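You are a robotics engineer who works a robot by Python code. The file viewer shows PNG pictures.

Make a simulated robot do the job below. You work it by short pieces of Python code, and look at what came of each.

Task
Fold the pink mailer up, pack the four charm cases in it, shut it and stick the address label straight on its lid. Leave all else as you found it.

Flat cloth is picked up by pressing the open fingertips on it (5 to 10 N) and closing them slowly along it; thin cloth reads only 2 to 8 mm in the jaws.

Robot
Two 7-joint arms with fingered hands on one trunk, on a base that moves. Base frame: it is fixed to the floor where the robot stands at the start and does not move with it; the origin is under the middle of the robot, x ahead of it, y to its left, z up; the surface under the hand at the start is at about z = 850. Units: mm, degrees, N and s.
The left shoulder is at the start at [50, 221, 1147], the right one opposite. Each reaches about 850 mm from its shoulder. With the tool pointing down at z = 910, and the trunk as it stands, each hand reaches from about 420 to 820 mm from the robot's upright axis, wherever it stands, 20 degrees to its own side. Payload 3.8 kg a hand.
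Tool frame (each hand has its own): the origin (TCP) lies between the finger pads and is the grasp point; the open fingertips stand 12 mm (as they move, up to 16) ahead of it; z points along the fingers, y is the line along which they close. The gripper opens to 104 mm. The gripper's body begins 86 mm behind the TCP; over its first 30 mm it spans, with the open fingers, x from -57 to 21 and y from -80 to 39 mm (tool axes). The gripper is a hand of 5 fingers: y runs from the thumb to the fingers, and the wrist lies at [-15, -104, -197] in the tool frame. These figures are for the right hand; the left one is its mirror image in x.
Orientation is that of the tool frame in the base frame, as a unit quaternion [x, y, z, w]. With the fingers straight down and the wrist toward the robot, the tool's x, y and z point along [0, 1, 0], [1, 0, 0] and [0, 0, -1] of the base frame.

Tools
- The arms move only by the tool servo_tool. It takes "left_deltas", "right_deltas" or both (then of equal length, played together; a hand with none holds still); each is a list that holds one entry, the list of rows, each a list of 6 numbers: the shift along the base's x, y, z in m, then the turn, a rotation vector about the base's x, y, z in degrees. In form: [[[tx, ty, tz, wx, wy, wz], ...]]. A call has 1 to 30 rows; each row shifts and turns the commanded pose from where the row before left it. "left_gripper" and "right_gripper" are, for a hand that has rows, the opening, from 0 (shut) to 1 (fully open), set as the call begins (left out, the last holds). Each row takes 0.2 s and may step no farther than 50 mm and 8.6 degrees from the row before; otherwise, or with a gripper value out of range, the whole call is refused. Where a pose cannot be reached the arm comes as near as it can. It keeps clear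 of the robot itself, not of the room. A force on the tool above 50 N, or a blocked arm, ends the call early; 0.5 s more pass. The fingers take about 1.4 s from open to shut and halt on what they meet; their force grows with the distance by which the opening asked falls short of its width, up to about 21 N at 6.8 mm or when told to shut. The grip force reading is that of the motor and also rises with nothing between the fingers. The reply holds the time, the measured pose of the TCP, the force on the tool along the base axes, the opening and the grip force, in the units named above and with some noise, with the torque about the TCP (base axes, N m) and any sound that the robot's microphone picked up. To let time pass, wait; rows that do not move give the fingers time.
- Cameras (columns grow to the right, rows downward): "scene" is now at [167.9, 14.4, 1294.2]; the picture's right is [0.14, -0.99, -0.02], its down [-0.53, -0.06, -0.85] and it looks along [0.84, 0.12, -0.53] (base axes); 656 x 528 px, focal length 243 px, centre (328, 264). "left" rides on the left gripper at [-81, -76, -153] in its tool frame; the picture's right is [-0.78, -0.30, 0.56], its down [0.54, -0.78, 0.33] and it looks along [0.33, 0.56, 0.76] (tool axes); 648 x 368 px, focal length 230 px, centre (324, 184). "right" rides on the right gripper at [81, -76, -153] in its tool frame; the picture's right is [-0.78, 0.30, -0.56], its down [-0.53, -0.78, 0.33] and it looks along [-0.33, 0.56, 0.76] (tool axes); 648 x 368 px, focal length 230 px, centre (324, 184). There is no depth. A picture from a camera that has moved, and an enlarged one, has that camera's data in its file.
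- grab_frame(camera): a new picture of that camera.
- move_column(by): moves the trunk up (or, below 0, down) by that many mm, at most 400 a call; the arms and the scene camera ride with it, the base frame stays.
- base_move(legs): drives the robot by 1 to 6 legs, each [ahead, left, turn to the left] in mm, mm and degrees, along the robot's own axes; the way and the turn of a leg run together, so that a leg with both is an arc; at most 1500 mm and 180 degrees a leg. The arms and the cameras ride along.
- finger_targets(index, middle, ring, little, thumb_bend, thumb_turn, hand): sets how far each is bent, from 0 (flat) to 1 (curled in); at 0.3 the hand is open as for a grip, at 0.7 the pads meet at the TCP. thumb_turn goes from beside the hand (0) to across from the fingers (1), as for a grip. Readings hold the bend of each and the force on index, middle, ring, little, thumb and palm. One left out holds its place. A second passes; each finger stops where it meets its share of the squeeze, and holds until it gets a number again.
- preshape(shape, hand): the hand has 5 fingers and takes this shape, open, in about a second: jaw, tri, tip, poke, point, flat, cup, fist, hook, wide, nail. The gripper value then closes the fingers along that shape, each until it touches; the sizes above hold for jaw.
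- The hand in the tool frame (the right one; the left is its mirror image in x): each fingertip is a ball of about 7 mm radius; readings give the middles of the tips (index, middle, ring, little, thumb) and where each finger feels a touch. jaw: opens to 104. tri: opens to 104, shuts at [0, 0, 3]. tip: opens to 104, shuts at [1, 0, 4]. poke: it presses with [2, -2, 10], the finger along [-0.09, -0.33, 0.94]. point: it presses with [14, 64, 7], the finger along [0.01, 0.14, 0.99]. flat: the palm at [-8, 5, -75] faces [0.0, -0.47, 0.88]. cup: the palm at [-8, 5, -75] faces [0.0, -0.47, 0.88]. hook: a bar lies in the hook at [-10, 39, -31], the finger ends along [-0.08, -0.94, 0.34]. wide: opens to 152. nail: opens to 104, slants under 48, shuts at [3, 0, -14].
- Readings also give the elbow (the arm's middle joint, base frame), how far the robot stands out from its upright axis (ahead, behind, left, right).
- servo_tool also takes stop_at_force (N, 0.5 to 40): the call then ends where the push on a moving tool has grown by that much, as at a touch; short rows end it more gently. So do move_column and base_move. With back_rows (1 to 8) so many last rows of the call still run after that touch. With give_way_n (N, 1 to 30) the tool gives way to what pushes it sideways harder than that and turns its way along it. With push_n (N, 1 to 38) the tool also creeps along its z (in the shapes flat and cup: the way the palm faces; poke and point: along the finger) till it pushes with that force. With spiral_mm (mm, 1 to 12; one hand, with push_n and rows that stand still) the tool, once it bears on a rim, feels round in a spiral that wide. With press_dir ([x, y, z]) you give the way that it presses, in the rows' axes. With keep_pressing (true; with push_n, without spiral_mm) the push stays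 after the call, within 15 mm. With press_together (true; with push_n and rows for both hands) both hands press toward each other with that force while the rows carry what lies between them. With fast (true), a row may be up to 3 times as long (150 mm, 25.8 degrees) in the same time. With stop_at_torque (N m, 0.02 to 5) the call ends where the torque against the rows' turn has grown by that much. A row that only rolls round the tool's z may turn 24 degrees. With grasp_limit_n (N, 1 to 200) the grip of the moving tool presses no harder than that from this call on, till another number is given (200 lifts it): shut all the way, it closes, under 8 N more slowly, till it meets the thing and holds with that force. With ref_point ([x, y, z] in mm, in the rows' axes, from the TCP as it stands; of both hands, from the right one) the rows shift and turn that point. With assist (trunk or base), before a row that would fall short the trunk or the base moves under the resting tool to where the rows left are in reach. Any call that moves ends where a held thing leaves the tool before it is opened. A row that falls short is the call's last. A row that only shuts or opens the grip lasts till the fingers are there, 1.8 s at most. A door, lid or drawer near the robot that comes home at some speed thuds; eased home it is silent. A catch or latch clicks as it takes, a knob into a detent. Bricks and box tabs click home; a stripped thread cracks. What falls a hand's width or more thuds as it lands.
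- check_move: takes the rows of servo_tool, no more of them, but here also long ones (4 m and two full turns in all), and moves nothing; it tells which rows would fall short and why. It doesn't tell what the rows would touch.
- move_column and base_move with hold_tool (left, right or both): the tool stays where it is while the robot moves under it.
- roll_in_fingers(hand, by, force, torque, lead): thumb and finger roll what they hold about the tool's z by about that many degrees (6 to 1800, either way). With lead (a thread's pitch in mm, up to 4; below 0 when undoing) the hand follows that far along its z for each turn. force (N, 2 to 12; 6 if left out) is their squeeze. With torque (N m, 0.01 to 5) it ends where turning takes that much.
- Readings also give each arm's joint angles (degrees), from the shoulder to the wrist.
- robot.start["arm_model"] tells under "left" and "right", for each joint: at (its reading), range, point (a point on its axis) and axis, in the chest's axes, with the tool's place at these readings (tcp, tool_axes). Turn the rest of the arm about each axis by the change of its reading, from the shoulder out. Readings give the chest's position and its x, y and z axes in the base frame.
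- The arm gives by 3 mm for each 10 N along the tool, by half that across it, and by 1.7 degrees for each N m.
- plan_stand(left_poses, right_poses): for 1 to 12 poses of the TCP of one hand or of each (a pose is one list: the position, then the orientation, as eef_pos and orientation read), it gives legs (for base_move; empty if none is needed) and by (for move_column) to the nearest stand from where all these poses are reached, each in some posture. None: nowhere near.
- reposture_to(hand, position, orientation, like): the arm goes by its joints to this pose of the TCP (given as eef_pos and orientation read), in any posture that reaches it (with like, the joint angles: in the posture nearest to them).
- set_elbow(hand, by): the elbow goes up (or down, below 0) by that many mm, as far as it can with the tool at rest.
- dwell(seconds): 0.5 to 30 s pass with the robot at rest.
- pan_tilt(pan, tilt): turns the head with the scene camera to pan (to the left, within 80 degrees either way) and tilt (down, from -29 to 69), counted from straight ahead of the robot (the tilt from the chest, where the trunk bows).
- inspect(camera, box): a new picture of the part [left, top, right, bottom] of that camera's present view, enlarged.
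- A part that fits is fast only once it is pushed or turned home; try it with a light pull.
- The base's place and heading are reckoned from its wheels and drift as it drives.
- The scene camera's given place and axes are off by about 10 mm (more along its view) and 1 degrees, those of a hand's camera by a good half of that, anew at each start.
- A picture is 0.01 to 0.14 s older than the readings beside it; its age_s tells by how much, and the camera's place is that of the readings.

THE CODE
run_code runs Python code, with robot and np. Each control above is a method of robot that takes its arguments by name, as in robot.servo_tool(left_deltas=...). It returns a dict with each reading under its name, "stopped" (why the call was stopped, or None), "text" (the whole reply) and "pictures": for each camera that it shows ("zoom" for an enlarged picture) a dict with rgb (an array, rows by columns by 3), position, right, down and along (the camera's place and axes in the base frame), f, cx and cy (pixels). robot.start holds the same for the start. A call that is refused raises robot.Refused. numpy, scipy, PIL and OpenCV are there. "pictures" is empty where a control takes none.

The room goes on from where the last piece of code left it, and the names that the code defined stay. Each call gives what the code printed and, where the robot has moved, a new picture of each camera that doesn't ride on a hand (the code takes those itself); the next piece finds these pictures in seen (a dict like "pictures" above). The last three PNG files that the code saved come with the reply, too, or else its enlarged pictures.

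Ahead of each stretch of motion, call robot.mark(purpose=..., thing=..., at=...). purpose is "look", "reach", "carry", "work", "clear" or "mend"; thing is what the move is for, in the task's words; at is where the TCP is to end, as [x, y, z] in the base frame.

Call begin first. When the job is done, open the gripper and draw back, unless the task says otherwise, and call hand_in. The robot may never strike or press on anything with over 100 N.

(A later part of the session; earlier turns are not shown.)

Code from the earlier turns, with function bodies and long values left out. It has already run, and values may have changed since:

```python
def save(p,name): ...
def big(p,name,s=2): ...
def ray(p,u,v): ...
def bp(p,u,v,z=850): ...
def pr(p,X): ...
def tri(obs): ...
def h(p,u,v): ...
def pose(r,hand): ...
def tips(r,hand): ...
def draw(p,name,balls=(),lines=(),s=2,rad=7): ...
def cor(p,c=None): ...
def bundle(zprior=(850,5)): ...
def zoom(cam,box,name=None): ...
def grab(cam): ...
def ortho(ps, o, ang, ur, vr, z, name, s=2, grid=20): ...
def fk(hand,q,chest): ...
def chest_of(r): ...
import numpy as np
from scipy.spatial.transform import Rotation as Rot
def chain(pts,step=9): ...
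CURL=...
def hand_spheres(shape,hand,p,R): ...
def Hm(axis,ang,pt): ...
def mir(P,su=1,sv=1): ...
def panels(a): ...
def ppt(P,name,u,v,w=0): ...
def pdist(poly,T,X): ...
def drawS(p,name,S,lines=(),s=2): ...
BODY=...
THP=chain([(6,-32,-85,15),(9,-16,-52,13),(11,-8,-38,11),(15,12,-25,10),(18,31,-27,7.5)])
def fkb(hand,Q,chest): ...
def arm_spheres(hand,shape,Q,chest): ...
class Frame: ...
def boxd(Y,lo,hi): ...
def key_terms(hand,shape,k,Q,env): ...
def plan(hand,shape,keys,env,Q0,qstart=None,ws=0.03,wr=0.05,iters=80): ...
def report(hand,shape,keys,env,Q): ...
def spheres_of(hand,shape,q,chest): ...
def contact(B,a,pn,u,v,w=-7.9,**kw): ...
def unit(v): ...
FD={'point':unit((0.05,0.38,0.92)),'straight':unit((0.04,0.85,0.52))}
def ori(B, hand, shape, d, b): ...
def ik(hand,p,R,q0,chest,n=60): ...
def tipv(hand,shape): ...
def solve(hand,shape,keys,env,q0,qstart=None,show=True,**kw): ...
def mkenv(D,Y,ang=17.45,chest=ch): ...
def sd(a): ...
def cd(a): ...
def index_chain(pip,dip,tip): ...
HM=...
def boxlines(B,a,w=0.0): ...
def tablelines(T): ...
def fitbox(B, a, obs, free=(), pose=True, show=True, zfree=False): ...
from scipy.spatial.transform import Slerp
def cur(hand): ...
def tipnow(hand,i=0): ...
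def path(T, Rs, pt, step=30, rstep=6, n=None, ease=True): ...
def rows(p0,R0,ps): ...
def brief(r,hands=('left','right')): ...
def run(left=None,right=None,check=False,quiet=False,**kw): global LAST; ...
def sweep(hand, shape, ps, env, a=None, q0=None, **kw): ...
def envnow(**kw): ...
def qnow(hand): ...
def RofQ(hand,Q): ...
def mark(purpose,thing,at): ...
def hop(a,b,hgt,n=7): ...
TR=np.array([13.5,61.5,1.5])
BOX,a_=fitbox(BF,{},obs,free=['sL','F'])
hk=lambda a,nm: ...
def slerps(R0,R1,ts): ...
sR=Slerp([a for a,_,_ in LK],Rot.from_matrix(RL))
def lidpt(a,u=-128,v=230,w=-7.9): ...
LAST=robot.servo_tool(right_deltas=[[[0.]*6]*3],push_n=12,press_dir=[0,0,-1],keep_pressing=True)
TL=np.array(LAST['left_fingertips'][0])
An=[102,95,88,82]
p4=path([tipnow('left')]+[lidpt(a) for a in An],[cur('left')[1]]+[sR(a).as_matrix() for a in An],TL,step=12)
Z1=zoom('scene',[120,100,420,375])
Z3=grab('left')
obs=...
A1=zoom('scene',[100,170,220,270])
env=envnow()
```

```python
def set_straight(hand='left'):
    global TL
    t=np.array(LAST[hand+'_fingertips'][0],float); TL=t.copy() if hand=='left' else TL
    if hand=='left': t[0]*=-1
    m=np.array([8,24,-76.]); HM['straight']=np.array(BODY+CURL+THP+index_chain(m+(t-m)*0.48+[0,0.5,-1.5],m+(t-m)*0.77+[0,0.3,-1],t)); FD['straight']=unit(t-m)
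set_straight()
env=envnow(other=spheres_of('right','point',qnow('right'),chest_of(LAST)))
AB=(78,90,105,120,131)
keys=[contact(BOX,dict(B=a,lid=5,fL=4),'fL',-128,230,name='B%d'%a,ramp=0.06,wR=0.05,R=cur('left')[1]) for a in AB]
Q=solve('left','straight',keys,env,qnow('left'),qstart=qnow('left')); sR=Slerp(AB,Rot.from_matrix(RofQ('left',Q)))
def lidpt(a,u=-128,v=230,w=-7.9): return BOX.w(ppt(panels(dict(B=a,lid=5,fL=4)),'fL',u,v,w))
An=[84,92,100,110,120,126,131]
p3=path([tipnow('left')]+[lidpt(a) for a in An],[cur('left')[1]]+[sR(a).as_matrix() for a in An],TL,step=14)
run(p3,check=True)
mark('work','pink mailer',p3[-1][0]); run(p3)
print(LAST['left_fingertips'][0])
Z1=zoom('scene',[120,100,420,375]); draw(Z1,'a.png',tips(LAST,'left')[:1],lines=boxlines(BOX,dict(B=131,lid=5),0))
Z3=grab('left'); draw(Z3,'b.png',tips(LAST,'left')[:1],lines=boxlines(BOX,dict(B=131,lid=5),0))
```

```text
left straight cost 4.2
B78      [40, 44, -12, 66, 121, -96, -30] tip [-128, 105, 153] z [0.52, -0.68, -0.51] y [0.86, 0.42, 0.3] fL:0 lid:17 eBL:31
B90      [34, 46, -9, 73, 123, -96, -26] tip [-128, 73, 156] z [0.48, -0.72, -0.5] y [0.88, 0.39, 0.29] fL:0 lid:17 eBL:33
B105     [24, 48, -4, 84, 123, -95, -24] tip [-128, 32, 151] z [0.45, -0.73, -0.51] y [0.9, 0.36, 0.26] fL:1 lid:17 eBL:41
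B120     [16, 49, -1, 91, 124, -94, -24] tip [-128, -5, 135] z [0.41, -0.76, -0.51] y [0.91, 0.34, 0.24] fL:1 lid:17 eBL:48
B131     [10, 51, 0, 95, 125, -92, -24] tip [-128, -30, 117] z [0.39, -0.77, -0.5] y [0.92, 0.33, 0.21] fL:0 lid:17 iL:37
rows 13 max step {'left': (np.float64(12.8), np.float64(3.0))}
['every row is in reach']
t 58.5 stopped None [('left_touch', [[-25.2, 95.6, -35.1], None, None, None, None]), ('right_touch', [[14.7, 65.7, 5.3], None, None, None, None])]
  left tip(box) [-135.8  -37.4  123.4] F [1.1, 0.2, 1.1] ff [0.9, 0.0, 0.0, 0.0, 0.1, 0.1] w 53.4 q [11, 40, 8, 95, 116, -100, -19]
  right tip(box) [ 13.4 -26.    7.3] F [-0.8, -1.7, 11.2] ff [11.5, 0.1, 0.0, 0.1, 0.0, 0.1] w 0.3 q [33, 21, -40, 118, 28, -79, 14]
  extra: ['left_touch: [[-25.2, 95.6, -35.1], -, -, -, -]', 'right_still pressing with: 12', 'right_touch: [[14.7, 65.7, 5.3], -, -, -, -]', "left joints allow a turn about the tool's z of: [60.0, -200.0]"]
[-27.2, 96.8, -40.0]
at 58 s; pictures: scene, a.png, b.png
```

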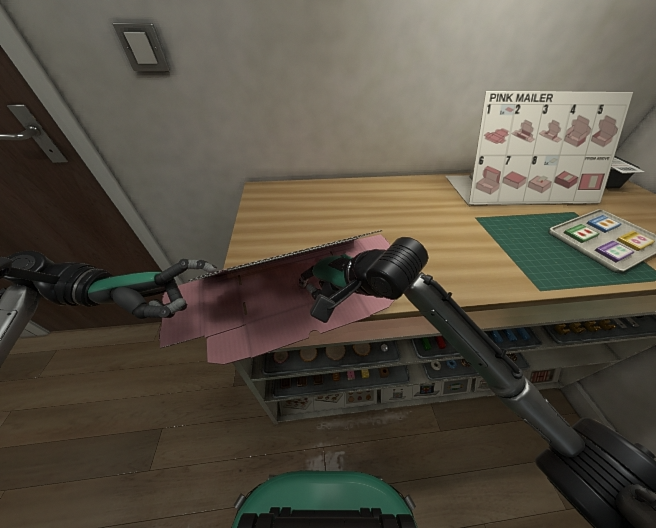

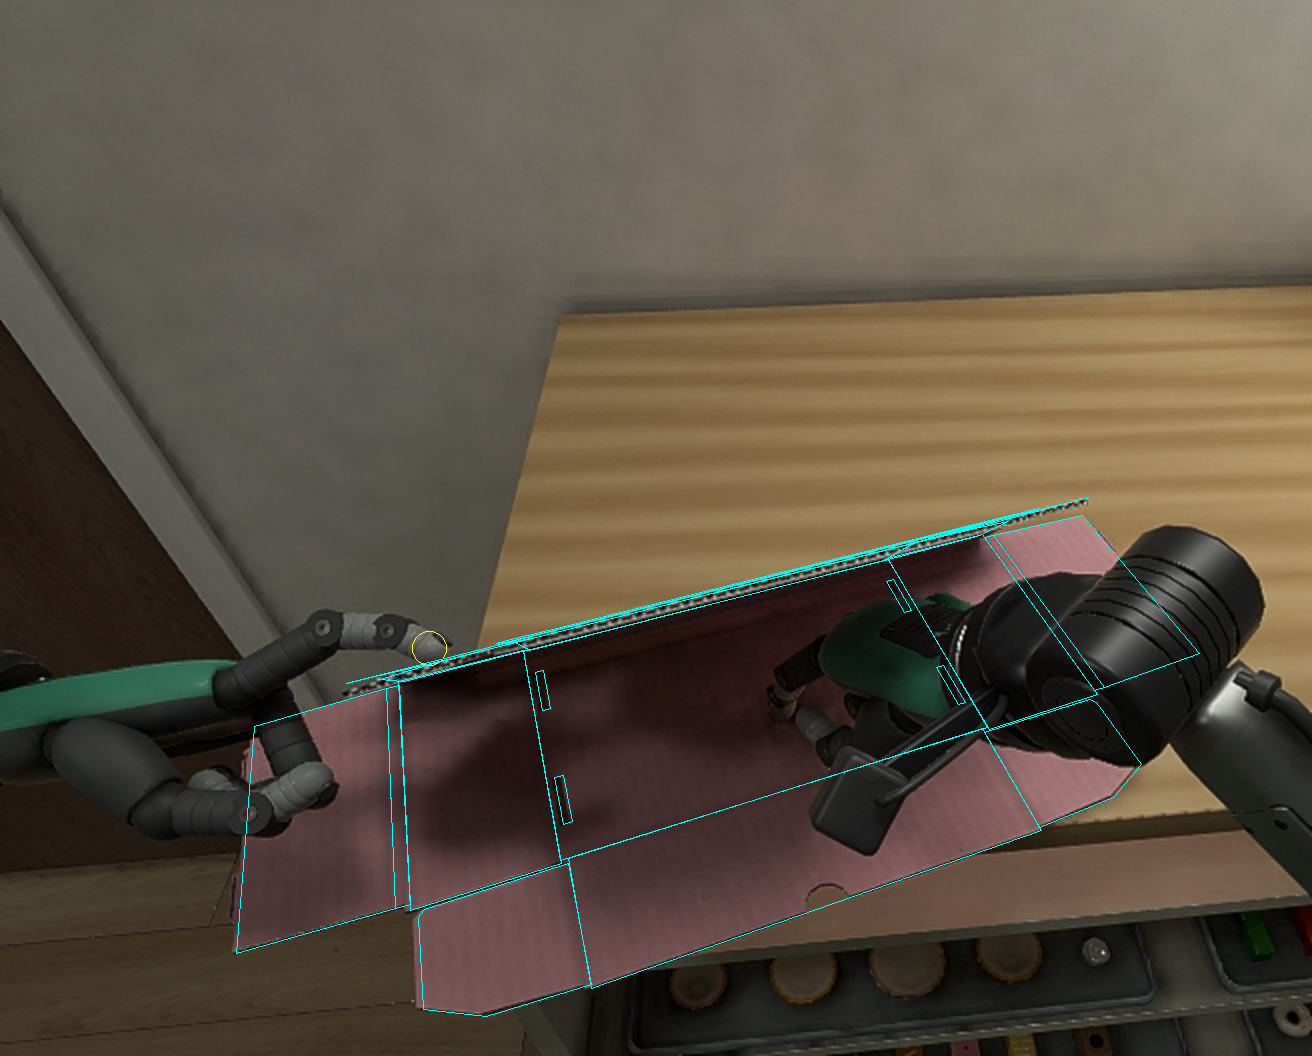

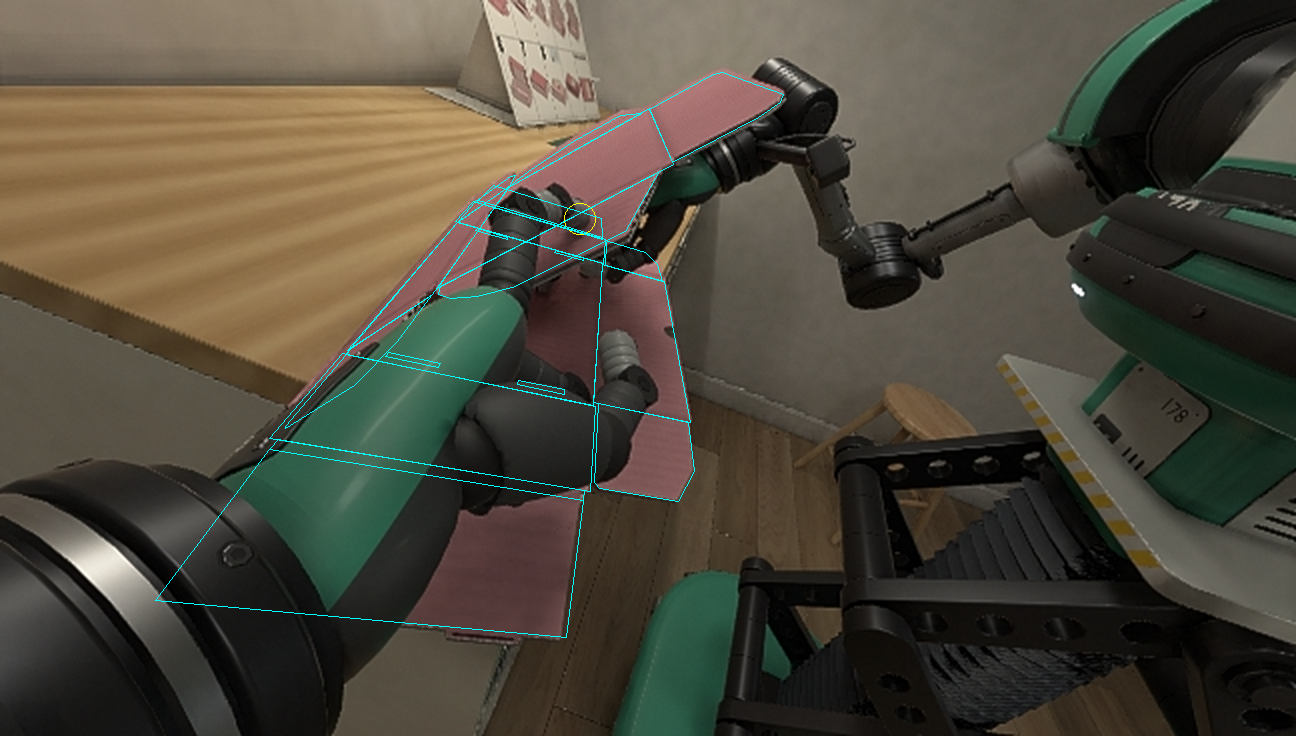

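```python
set_straight()
An=[122,110,100,90,82]
p4=path([tipnow('left')]+[lidpt(a,u=-135) for a in An],[cur('left')[1]]+[sR(a).as_matrix() for a in An],TL,step=16)
mark('clear','pink mailer',p4[-1][0]); run(p4); print(LAST['left_fingertips'][0])
Z1=zoom('scene',[120,100,420,375]); draw(Z1,'a.png',tips(LAST,'left')[:1],lines=boxlines(BOX,dict(B=90),0))
Z3=grab('left'); draw(Z3,'b.png',tips(LAST,'left')[:1],lines=boxlines(BOX,dict(B=90),0))
```

```text
t 61.1 stopped None [('left_touch', [[-36.0, 83.6, -31.4], None, None, None, None]), ('right_touch', [[14.2, 64.6, 4.6], None, None, None, None])]
  left tip(box) [-145.8   82.1  151.7] F [0.6, -0.2, -0.7] ff [0.5, 0.0, 0.0, 0.1, 0.1, 0.1] w 41.1 q [39, 37, -1, 64, 110, -103, -27]
  right tip(box) [ 13.2 -25.7   7.5] F [-0.1, -1.5, 13.3] ff [11.8, 0.0, 0.1, 0.0, 0.1, 0.1] w 0.3 q [33, 21, -40, 118, 28, -79, 14]
  extra: ['left_touch: [[-36.0, 83.6, -31.4], -, -, -, -]', 'right_still pressing with: 12', 'right_touch: [[14.2, 64.6, 4.6], -, -, -, -]', "left joints allow a turn about the tool's z of: [30.0, -160.0]"]
[-32.2, 84.6, -34.7]
at 61 s; pictures: scene, a.png, b.png
```

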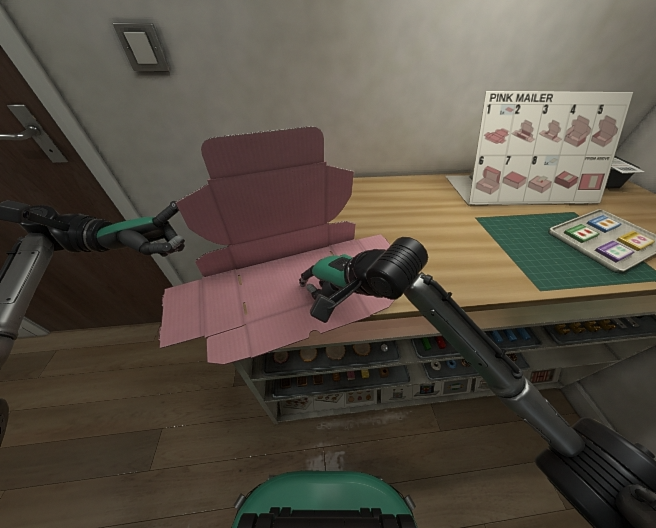

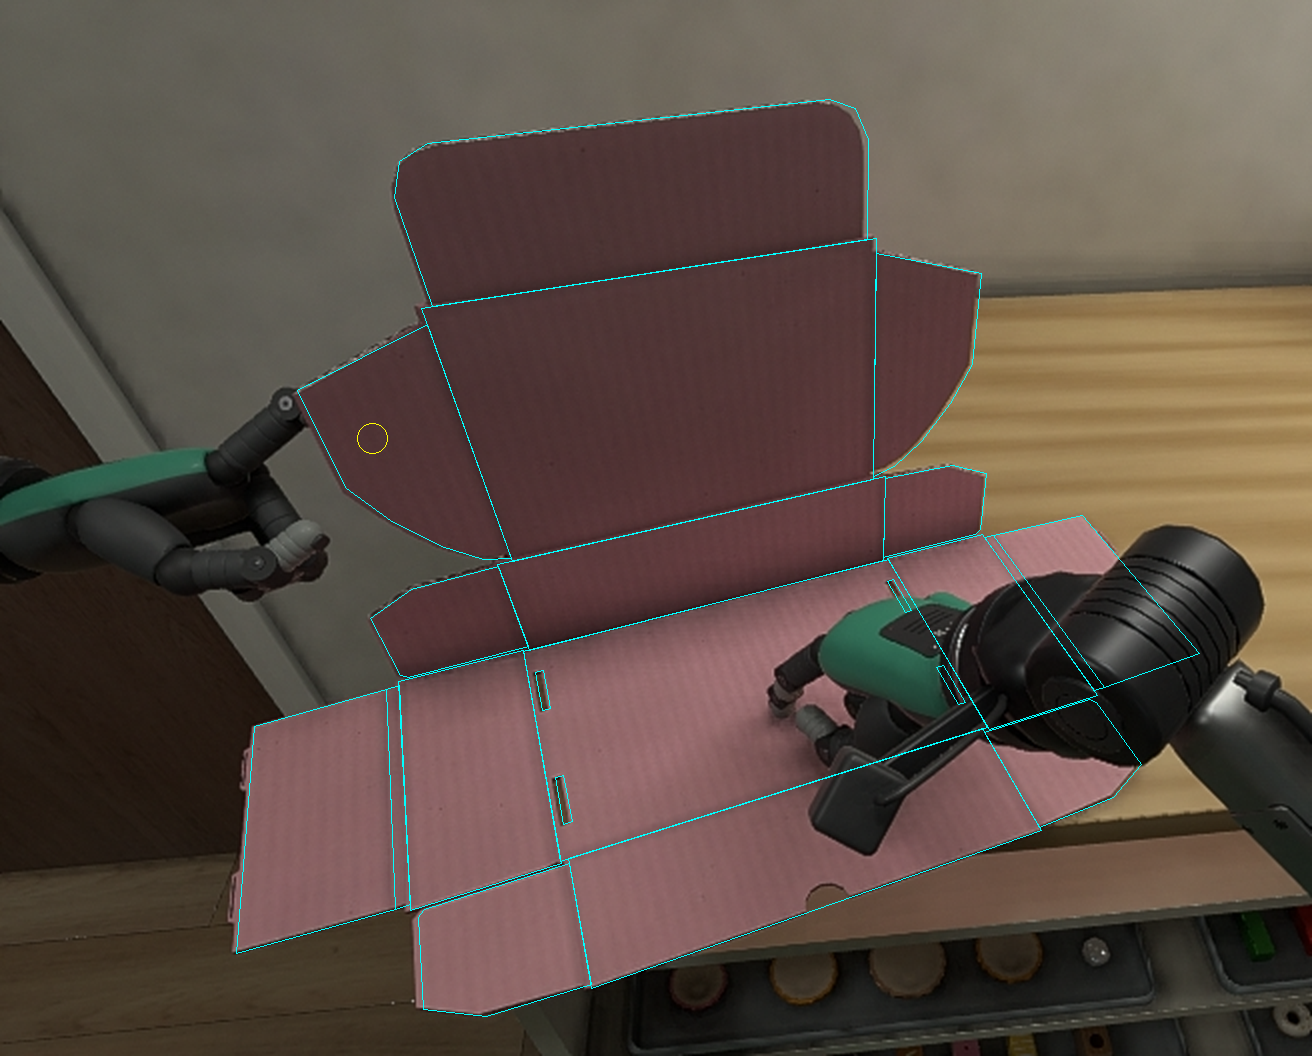

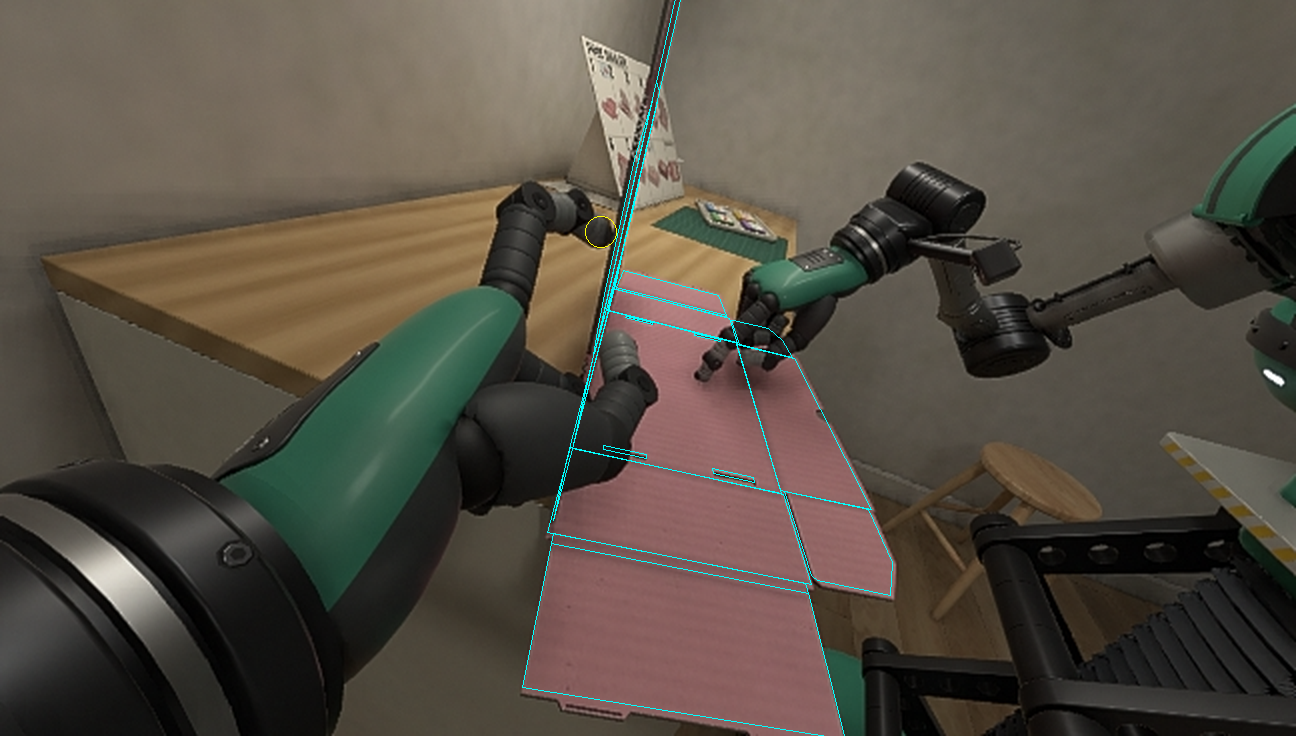

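```python
p0,R0_=cur('left')
p5=path([p0,p0+BOX.R@[-25,12,0],p0+BOX.R@[-75,8,0]],[R0_]*3,np.zeros(3),step=16)
mark('clear','pink mailer',p5[-1][0]); run(p5)
LAST=robot.preshape(shape='point',hand='left'); brief(LAST); print(LAST['left_fingertips'][0])
Z1=zoom('scene',[120,100,420,375]); draw(Z1,'a.png',tips(LAST,'left')[:1],lines=boxlines(BOX,dict(B=90),0))
Z3=grab('left'); draw(Z3,'b.png',tips(LAST,'left')[:1],lines=boxlines(BOX,dict(B=90),0))
```

```text
t 62.8 stopped None [('right_touch', [[14.4, 65.1, 4.7], None, None, None, None])]
  left tip(box) [-219.8   89.4  152.1] F [0.4, 0.0, 1.6] ff [0.1, 0.0, 0.1, 0.0, 0.1, 0.1] w 40.3 q [42, 44, -4, 54, 116, -109, -34]
  right tip(box) [ 13.5 -25.6   7.5] F [-0.5, -0.7, 12.3] ff [11.8, 0.0, 0.0, 0.0, 0.0, 0.0] w 0.3 q [33, 21, -40, 118, 28, -79, 14]
  extra: ['right_still pressing with: 12', 'right_touch: [[14.4, 65.1, 4.7], -, -, -, -]', "left joints allow a turn about the tool's z of: [10.0, -160.0]"]
t 63.7 stopped None [('right_touch', [[15.2, 67.2, 5.2], None, None, None, None])]
  left tip(box) [-220.3   69.3  113.3] F [-0.1, 0.6, 0.1] ff [0.1, 0.0, 0.0, 0.1, 0.0, 0.0] w 0.0 q [42, 44, -3, 54, 116, -109, -34]
  right tip(box) [ 12.3 -25.4   7.4] F [-1.2, -0.6, 9.8] ff [10.6, 0.0, 0.0, 0.0, 0.0, 0.0] w 96.0 q [33, 21, -40, 118, 28, -79, 14]
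  extra: ['right_still pressing with: 12', 'right_touch: [[15.2, 67.2, 5.2], -, -, -, -]']
[-14.0, 64.1, -0.6]
at 64 s; pictures: scene, a.png, b.png
```

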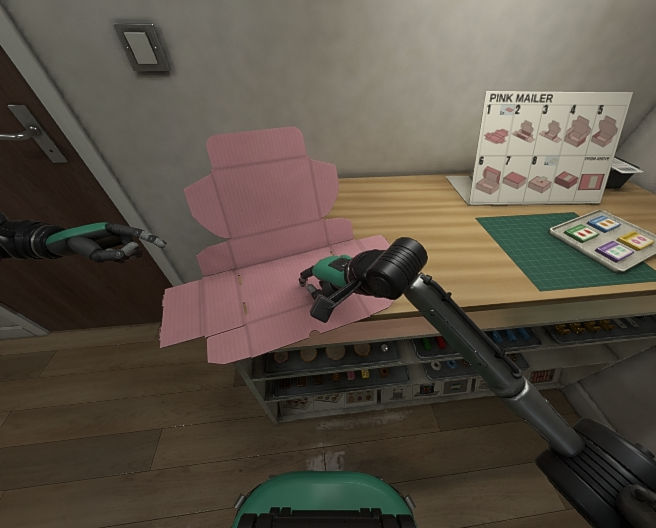

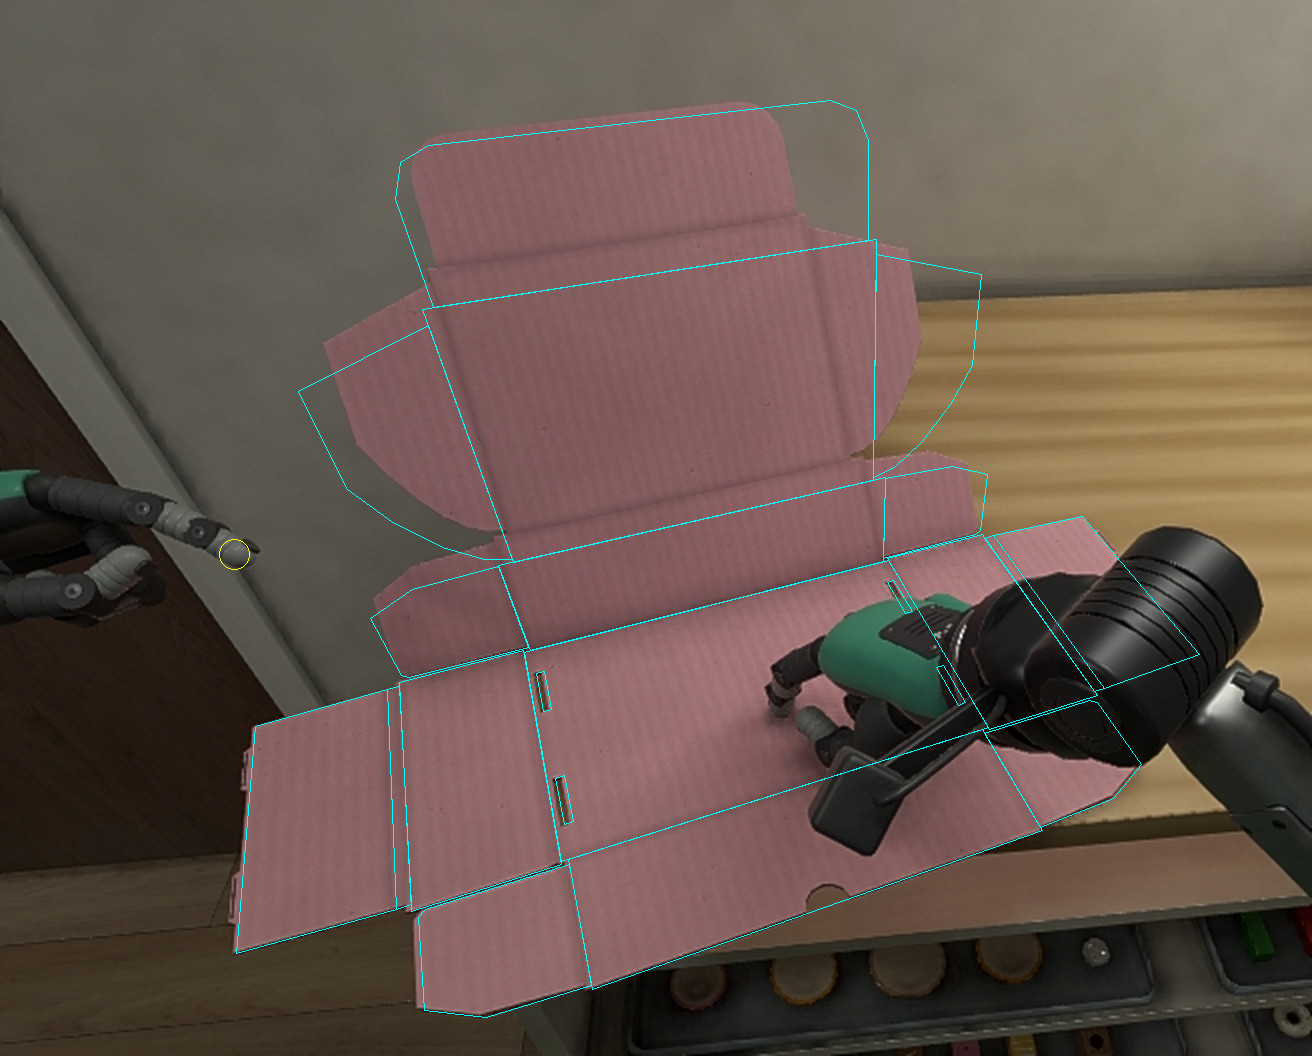

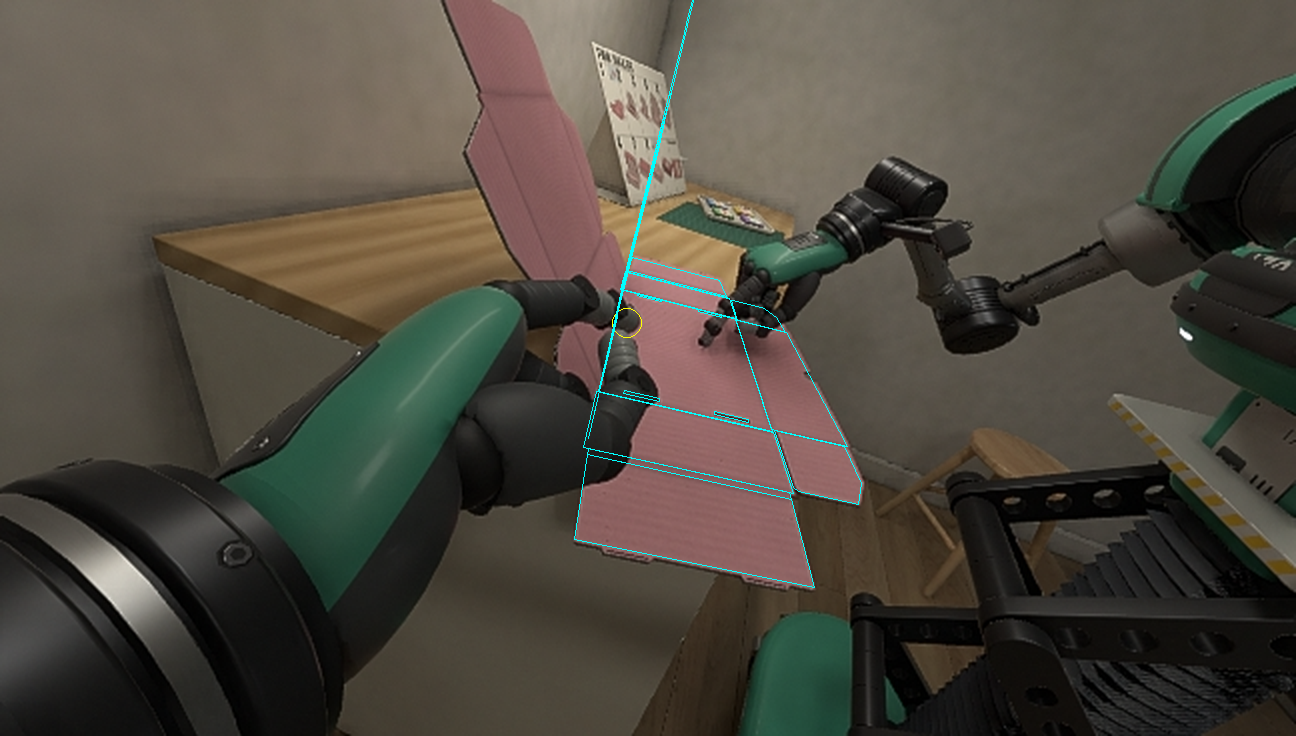

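```python
obs=[(Z1,907,250,'fR',164,260,.85),(Z1,373,601,'eBL',-182,126,.85),(Z1,965,463,'eBR',182,126,.85),(Z1,805,214,'lid',104.5,287.5,.85),(Z1,428,269,'lid',-104.5,287.5,.85),(Z1,324,344,'fL',-164,260,.85),(Z3,466,153,'fL',-164,260,0),(Z3,479,94,'lid',-104.5,287.5,0),(Z3,609,231,'eBR',157,139,0),(Z1,494,536,'B',-112.5,142,.85)]
_,AN=fitbox(BOX,dict(B=65,lid=0),obs,free=['B','lid','fL','fR'],pose=False)
```

```text
box [432.4 570.7 850.9] 21.53 {'B': 59.3, 'lid': -1.3, 'fL': 1.0, 'fR': -2.5} res [0.1 2.7 2.8 1.4 1.8 1.8 0.8 2.4 0.4 2.5]
at 64 s; pictures: none, as the robot has not moved
```

```python
TL=np.array([-13.3,62,0.7])
HM['point']=np.array(BODY+CURL+THP+index_chain((11,45,-38),(12,54,-14),(13.5,62,0.7)))
env=envnow()
hk=lambda a,nm: contact(BOX,a,'sR',152,-12,7.5,name=nm,ws=30,R=ori(BOX,'right','point',(-.45,.12,-1),(-1,0.35,1)),wR=0.1,also=('base','tR','iR'))
QH=solve('right','point',[hk(dict(B=b),'B%d'%b) for b in (120,140,155,165,172,177)],env,qnow('right'))
RH=RofQ('right',QH)[0]
env['other']=spheres_of('right','point',QH[0],env['chest'])
LK=((59,(1,.1,.15),(0,1,0.3)),(75,(1,0,.1),(0,1,.3)),(90,(1,-.1,0),(0,1,.4)),(115,(1,-.1,-.15),(0,1,.8)),(140,(1,0,-.4),(0,.7,1)),(160,(1,.1,-.6),(0,.4,1)),(176,(1,.2,-.8),(0,.2,1)))
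keys=[contact(BOX,dict(B=a),'fL',-145,232,name='B%d'%a,ramp=0.1,wR=0.06,R=ori(BOX,'left','point',d,b)) for a,d,b in LK]
QL=solve('left','point',keys,env,qnow('left'),qstart=qnow('left'))
```

```text
right point cost 0.1
B120     [85, 37, -85, 65, 120, -67, -74] tip [152, -12, 8] z [-0.03, 0.03, -1.0] y [-0.94, 0.33, 0.04] sR:13 table:14 iR:20
B140     [85, 37, -85, 65, 120, -67, -74] tip [152, -12, 8] z [-0.03, 0.03, -1.0] y [-0.94, 0.33, 0.04] sR:13 table:14 fR:17
B155     [85, 37, -85, 65, 120, -67, -74] tip [152, -12, 7] z [-0.03, 0.03, -1.0] y [-0.94, 0.33, 0.04] fR:10 sR:13 table:14
B165     [85, 37, -85, 65, 120, -67, -74] tip [152, -12, 8] z [-0.03, 0.03, -1.0] y [-0.94, 0.33, 0.04] fR:10 sR:13 table:14
B172     [85, 37, -85, 65, 120, -67, -74] tip [152, -12, 8] z [-0.03, 0.03, -1.0] y [-0.94, 0.33, 0.04] fR:7 sR:13 eBR:14
B177     [85, 37, -85, 65, 120, -67, -74] tip [152, -12, 8] z [-0.03, 0.03, -1.0] y [-0.94, 0.33, 0.04] fR:7 sR:13 eBR:13
left point cost 14.9
B59      [28, 42, -7, 70, 137, -65, -20] tip [-145, 162, 131] z [0.91, -0.4, -0.11] y [0.41, 0.86, 0.3] fL:-1 lid:33 eBL:44
B75      [18, 44, 0, 83, 136, -63, -14] tip [-145, 123, 151] z [0.9, -0.43, -0.11] y [0.44, 0.85, 0.28] fL:-1 lid:33 eBL:42
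B90      [11, 45, 6, 92, 132, -64, -15] tip [-145, 82, 158] z [0.86, -0.44, -0.24] y [0.5, 0.8, 0.34] fL:-0 lid:33 eBL:48
B115     [-3, 43, 16, 106, 125, -64, -24] tip [-145, 14, 147] z [0.82, -0.38, -0.44] y [0.57, 0.68, 0.46] fL:0 lid:33 eBL:58
B140     [-17, 38, 24, 120, 114, -62, -34] tip [-145, -42, 108] z [0.73, -0.23, -0.64] y [0.64, 0.57, 0.52] fL:2 lid:33 iL:64
B160     [-26, 36, 26, 127, 104, -58, -43] tip [-145, -72, 61] z [0.61, -0.09, -0.79] y [0.72, 0.48, 0.5] fL:5 lid:33 iL:36
B176     [-30, 37, 24, 130, 94, -54, -47] tip [-145, -83, 19] z [0.47, 0.01, -0.88] y [0.8, 0.42, 0.43] fL:8 iL:10 eFL:11
at 64 s; pictures: none, as the robot has not moved
```

```python
RL=RofQ('left',QL); AB=[a for a,_,_ in LK]; sR=Slerp(AB,Rot.from_matrix(RL))
def lidpt(a,u=-145,v=232,w=-7.9): return BOX.w(ppt(panels(dict(B=a)),'fL',u,v,w))
T=[tipnow('left'),lidpt(59,-215,215,-10),lidpt(59,-185,230,-18),lidpt(59,-145,232,-15)]
pL=path(T,slerps(cur('left')[1],RL[0],[0,.6,.9,1]),TL,step=20)
T=hop(tipnow('right'),BOX.w((158,-9,13)),28)
pR=path(T,slerps(cur('right')[1],RH,[0,0.03,.25,.5,.75,.97,1]),TR,step=24)
n=max(len(pL),len(pR))
pL=path([tipnow('left'),lidpt(59,-215,215,-10),lidpt(59,-185,230,-18),lidpt(59,-145,232,-15)],slerps(cur('left')[1],RL[0],[0,.6,.9,1]),TL,step=20,n=n)
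sweep('left','point',pL,envnow(),dict(B=59),touch=('fL',)); sweep('right','point',pR,envnow(),dict(B=59),touch=('base','sR')); run(pL,pR,check=True)
mark('reach','pink mailer',pR[-1][0]); run(pL,pR)
LAST=robot.servo_tool(right_deltas=[[[0.]*6]*6],push_n=13,press_dir=[0,0,-1],keep_pressing=True); brief(LAST,['right']); print(LAST['left_fingertips'][0])
Z1=zoom('scene',[120,100,420,375]); draw(Z1,'a.png',tips(LAST,'left')[:1],lines=boxlines(BOX,dict(B=59),0))
```

```text
left sweep 12 [('-ikerr', (-0.0, 11)), ('fL', (6.3, 11)), ('lid', (35.3, 11)), ('eBL', (45.8, 11)), ('tuck', (65.0, 11)), ('iL', (76.6, 11))] q end [29, 41, -7, 67, 136, -66, -20]
right sweep 12 [('-ikerr', (-0.0, 11)), ('sR', (19.0, 11)), ('table', (20.7, 11)), ('tR', (22.8, 11)), ('base', (23.6, 0)), ('iR', (26.4, 11))] q end [66, 29, -47, 64, 90, -84, -71]
rows 12 max step {'left': (np.float64(18.1), np.float64(4.7)), 'right': (np.float64(20.7), np.float64(5.7))}
['every row is in reach']
t 66.7 stopped None [('right_touch', [[14.1, 63.0, 5.4], None, None, None, None])]
  left tip(box) [-145.4  170.6  128.7] F [0.1, -0.3, 0.7] ff [0.0, 0.1, 0.0, 0.0, 0.0, 0.0] w 0.0 q [29, 32, 6, 68, 121, -73, -15]
  right tip(box) [157.7  -8.8   8. ] F [0.0, -0.2, 1.9] ff [2.2, 0.0, 0.0, 0.1, 0.1, 0.1] w 0.2 q [60, 23, -33, 64, 76, -91, -71]
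  extra: ['right_touch: [[14.1, 63.0, 5.4], -, -, -, -]', "left joints allow a turn about the tool's z of: [40.0, -130.0]", "right joints allow a turn about the tool's z of: [190.0, -40.0]"]
t 68.0 stopped None [('right_touch', [[17.5, 68.2, 4.0], None, None, None, None])]
  right tip(box) [157.7  -8.2   7.8] F [1.0, -2.5, 11.7] ff [12.4, 0.0, 0.0, 0.1, 0.0, 0.0] w 96.2 q [60, 23, -32, 63, 77, -91, -72]
  extra: ['left_mean force: [0.17, 0.11, -0.16]', 'right_mean force: [0.52, -2.25, 9.09]', 'right_still pressing with: 13', 'right_touch: [[17.5, 68.2, 4.0], -, -, -, -]', "right joints allow a turn about the tool's z of: [190.0, -40.0]"]
[-14.2, 62.4, -0.5]
at 68 s; pictures: scene, a.png
```

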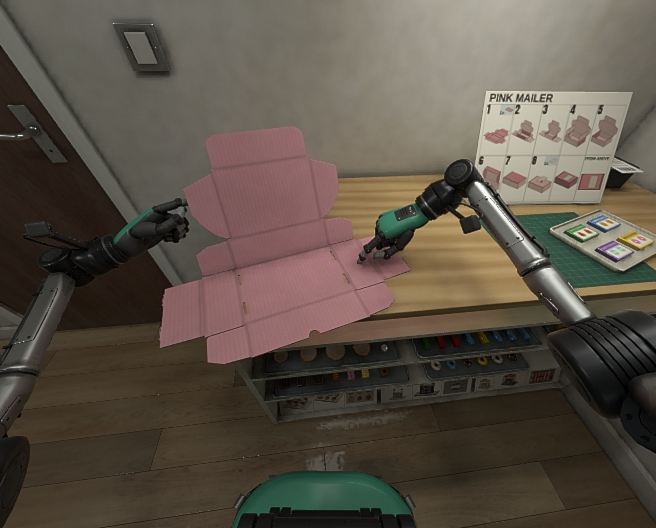

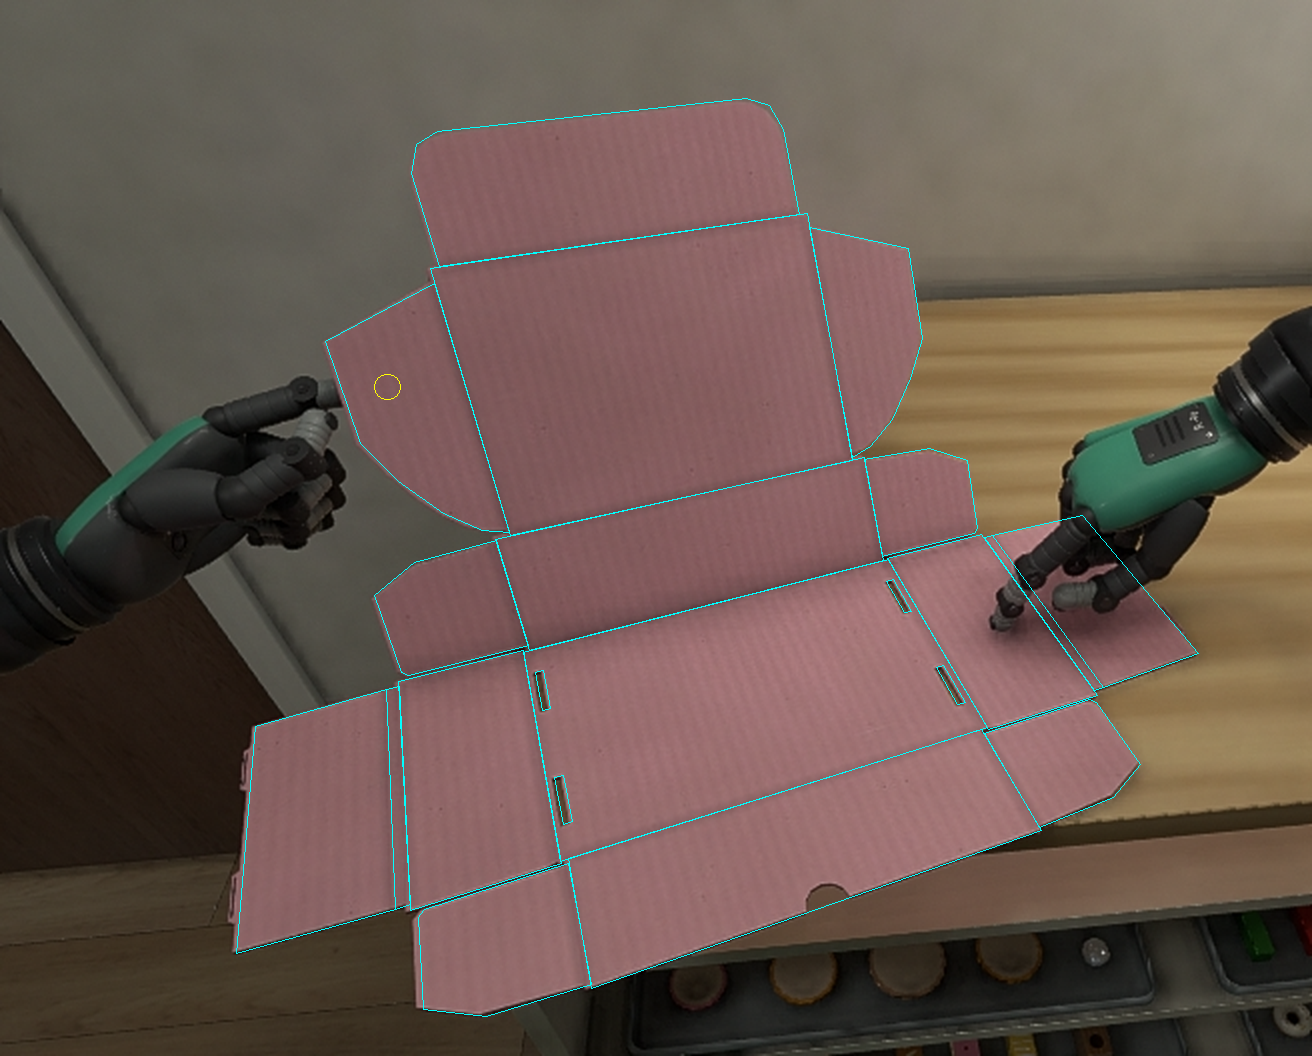

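```python
def lidarc(An,step=16):
    return path([tipnow('left')]+[lidpt(a) for a in An],[cur('left')[1]]+[sR(min(max(a,AB[0]),AB[-1])).as_matrix() for a in An],TL,step=step)
p3=lidarc([65,75,85,95,105,115,125,135]); run(p3,check=True)
mark('work','pink mailer',p3[-1][0]); run(p3)
Z1=zoom('scene',[120,150,420,375]); draw(Z1,'a.png',tips(LAST,'left')[:1],lines=boxlines(BOX,dict(B=135),0))
if LAST['left_finger forces'][0]<3:
    p3=lidarc([140,145,150],12); run(p3)
    Z1=zoom('scene',[120,150,420,400]); draw(Z1,'b.png',tips(LAST,'left')[:1],lines=boxlines(BOX,dict(B=150),0))
    Z3=grab('left'); draw(Z3,'c.png',tips(LAST,'left')[:1],lines=boxlines(BOX,dict(B=150),0))
```

```text
rows 16 max step {'left': (np.float64(15.0), np.float64(3.7))}
['every row is in reach']
t 71.9 stopped None [('left_touch', [[-13.2, 57.6, 4.0], None, None, None, None]), ('right_touch', [[17.2, 66.4, 5.0], None, None, None, None])]
  left tip(box) [-145.3  -31.9  118.7] F [0.4, 1.1, -0.1] ff [0.8, 0.1, 0.0, 0.0, 0.1, 0.1] w 96.1 q [-11, 32, 25, 118, 110, -69, -28]
  right tip(box) [155.8  -8.4   6.8] F [0.6, -0.2, 12.7] ff [12.8, 0.0, 0.1, 0.1, 0.0, 0.0] w 96.2 q [60, 22, -32, 63, 77, -91, -72]
  extra: ['left_touch: [[-13.2, 57.6, 4.0], -, -, -, -]', 'right_still pressing with: 13', 'right_touch: [[17.2, 66.4, 5.0], -, -, -, -]', "left joints allow a turn about the tool's z of: [150.0, -180.0]"]
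t 73.5 stopped None [('left_touch', [[-14.4, 61.9, 3.2], None, None, None, None]), ('right_touch', [[17.1, 67.4, 5.1], None, None, None, None])]
  left tip(box) [-144.7  -56.3   89.4] F [2.4, 0.9, 1.9] ff [3.0, 0.0, 0.0, 0.0, 0.0, 0.1] w 0.0 q [-18, 29, 27, 124, 103, -67, -36]
  right tip(box) [156.   -8.6   6.5] F [0.1, -1.2, 12.1] ff [12.5, 0.1, 0.0, 0.1, 0.0, 0.1] w 0.2 q [60, 23, -32, 63, 77, -91, -72]
  extra: ['left_touch: [[-14.4, 61.9, 3.2], -, -, -, -]', 'right_still pressing with: 13', 'right_touch: [[17.1, 67.4, 5.1], -, -, -, -]', "left joints allow a turn about the tool's z of: [160.0, -60.0]"]
at 74 s; pictures: scene, a.png, b.png, c.png
```

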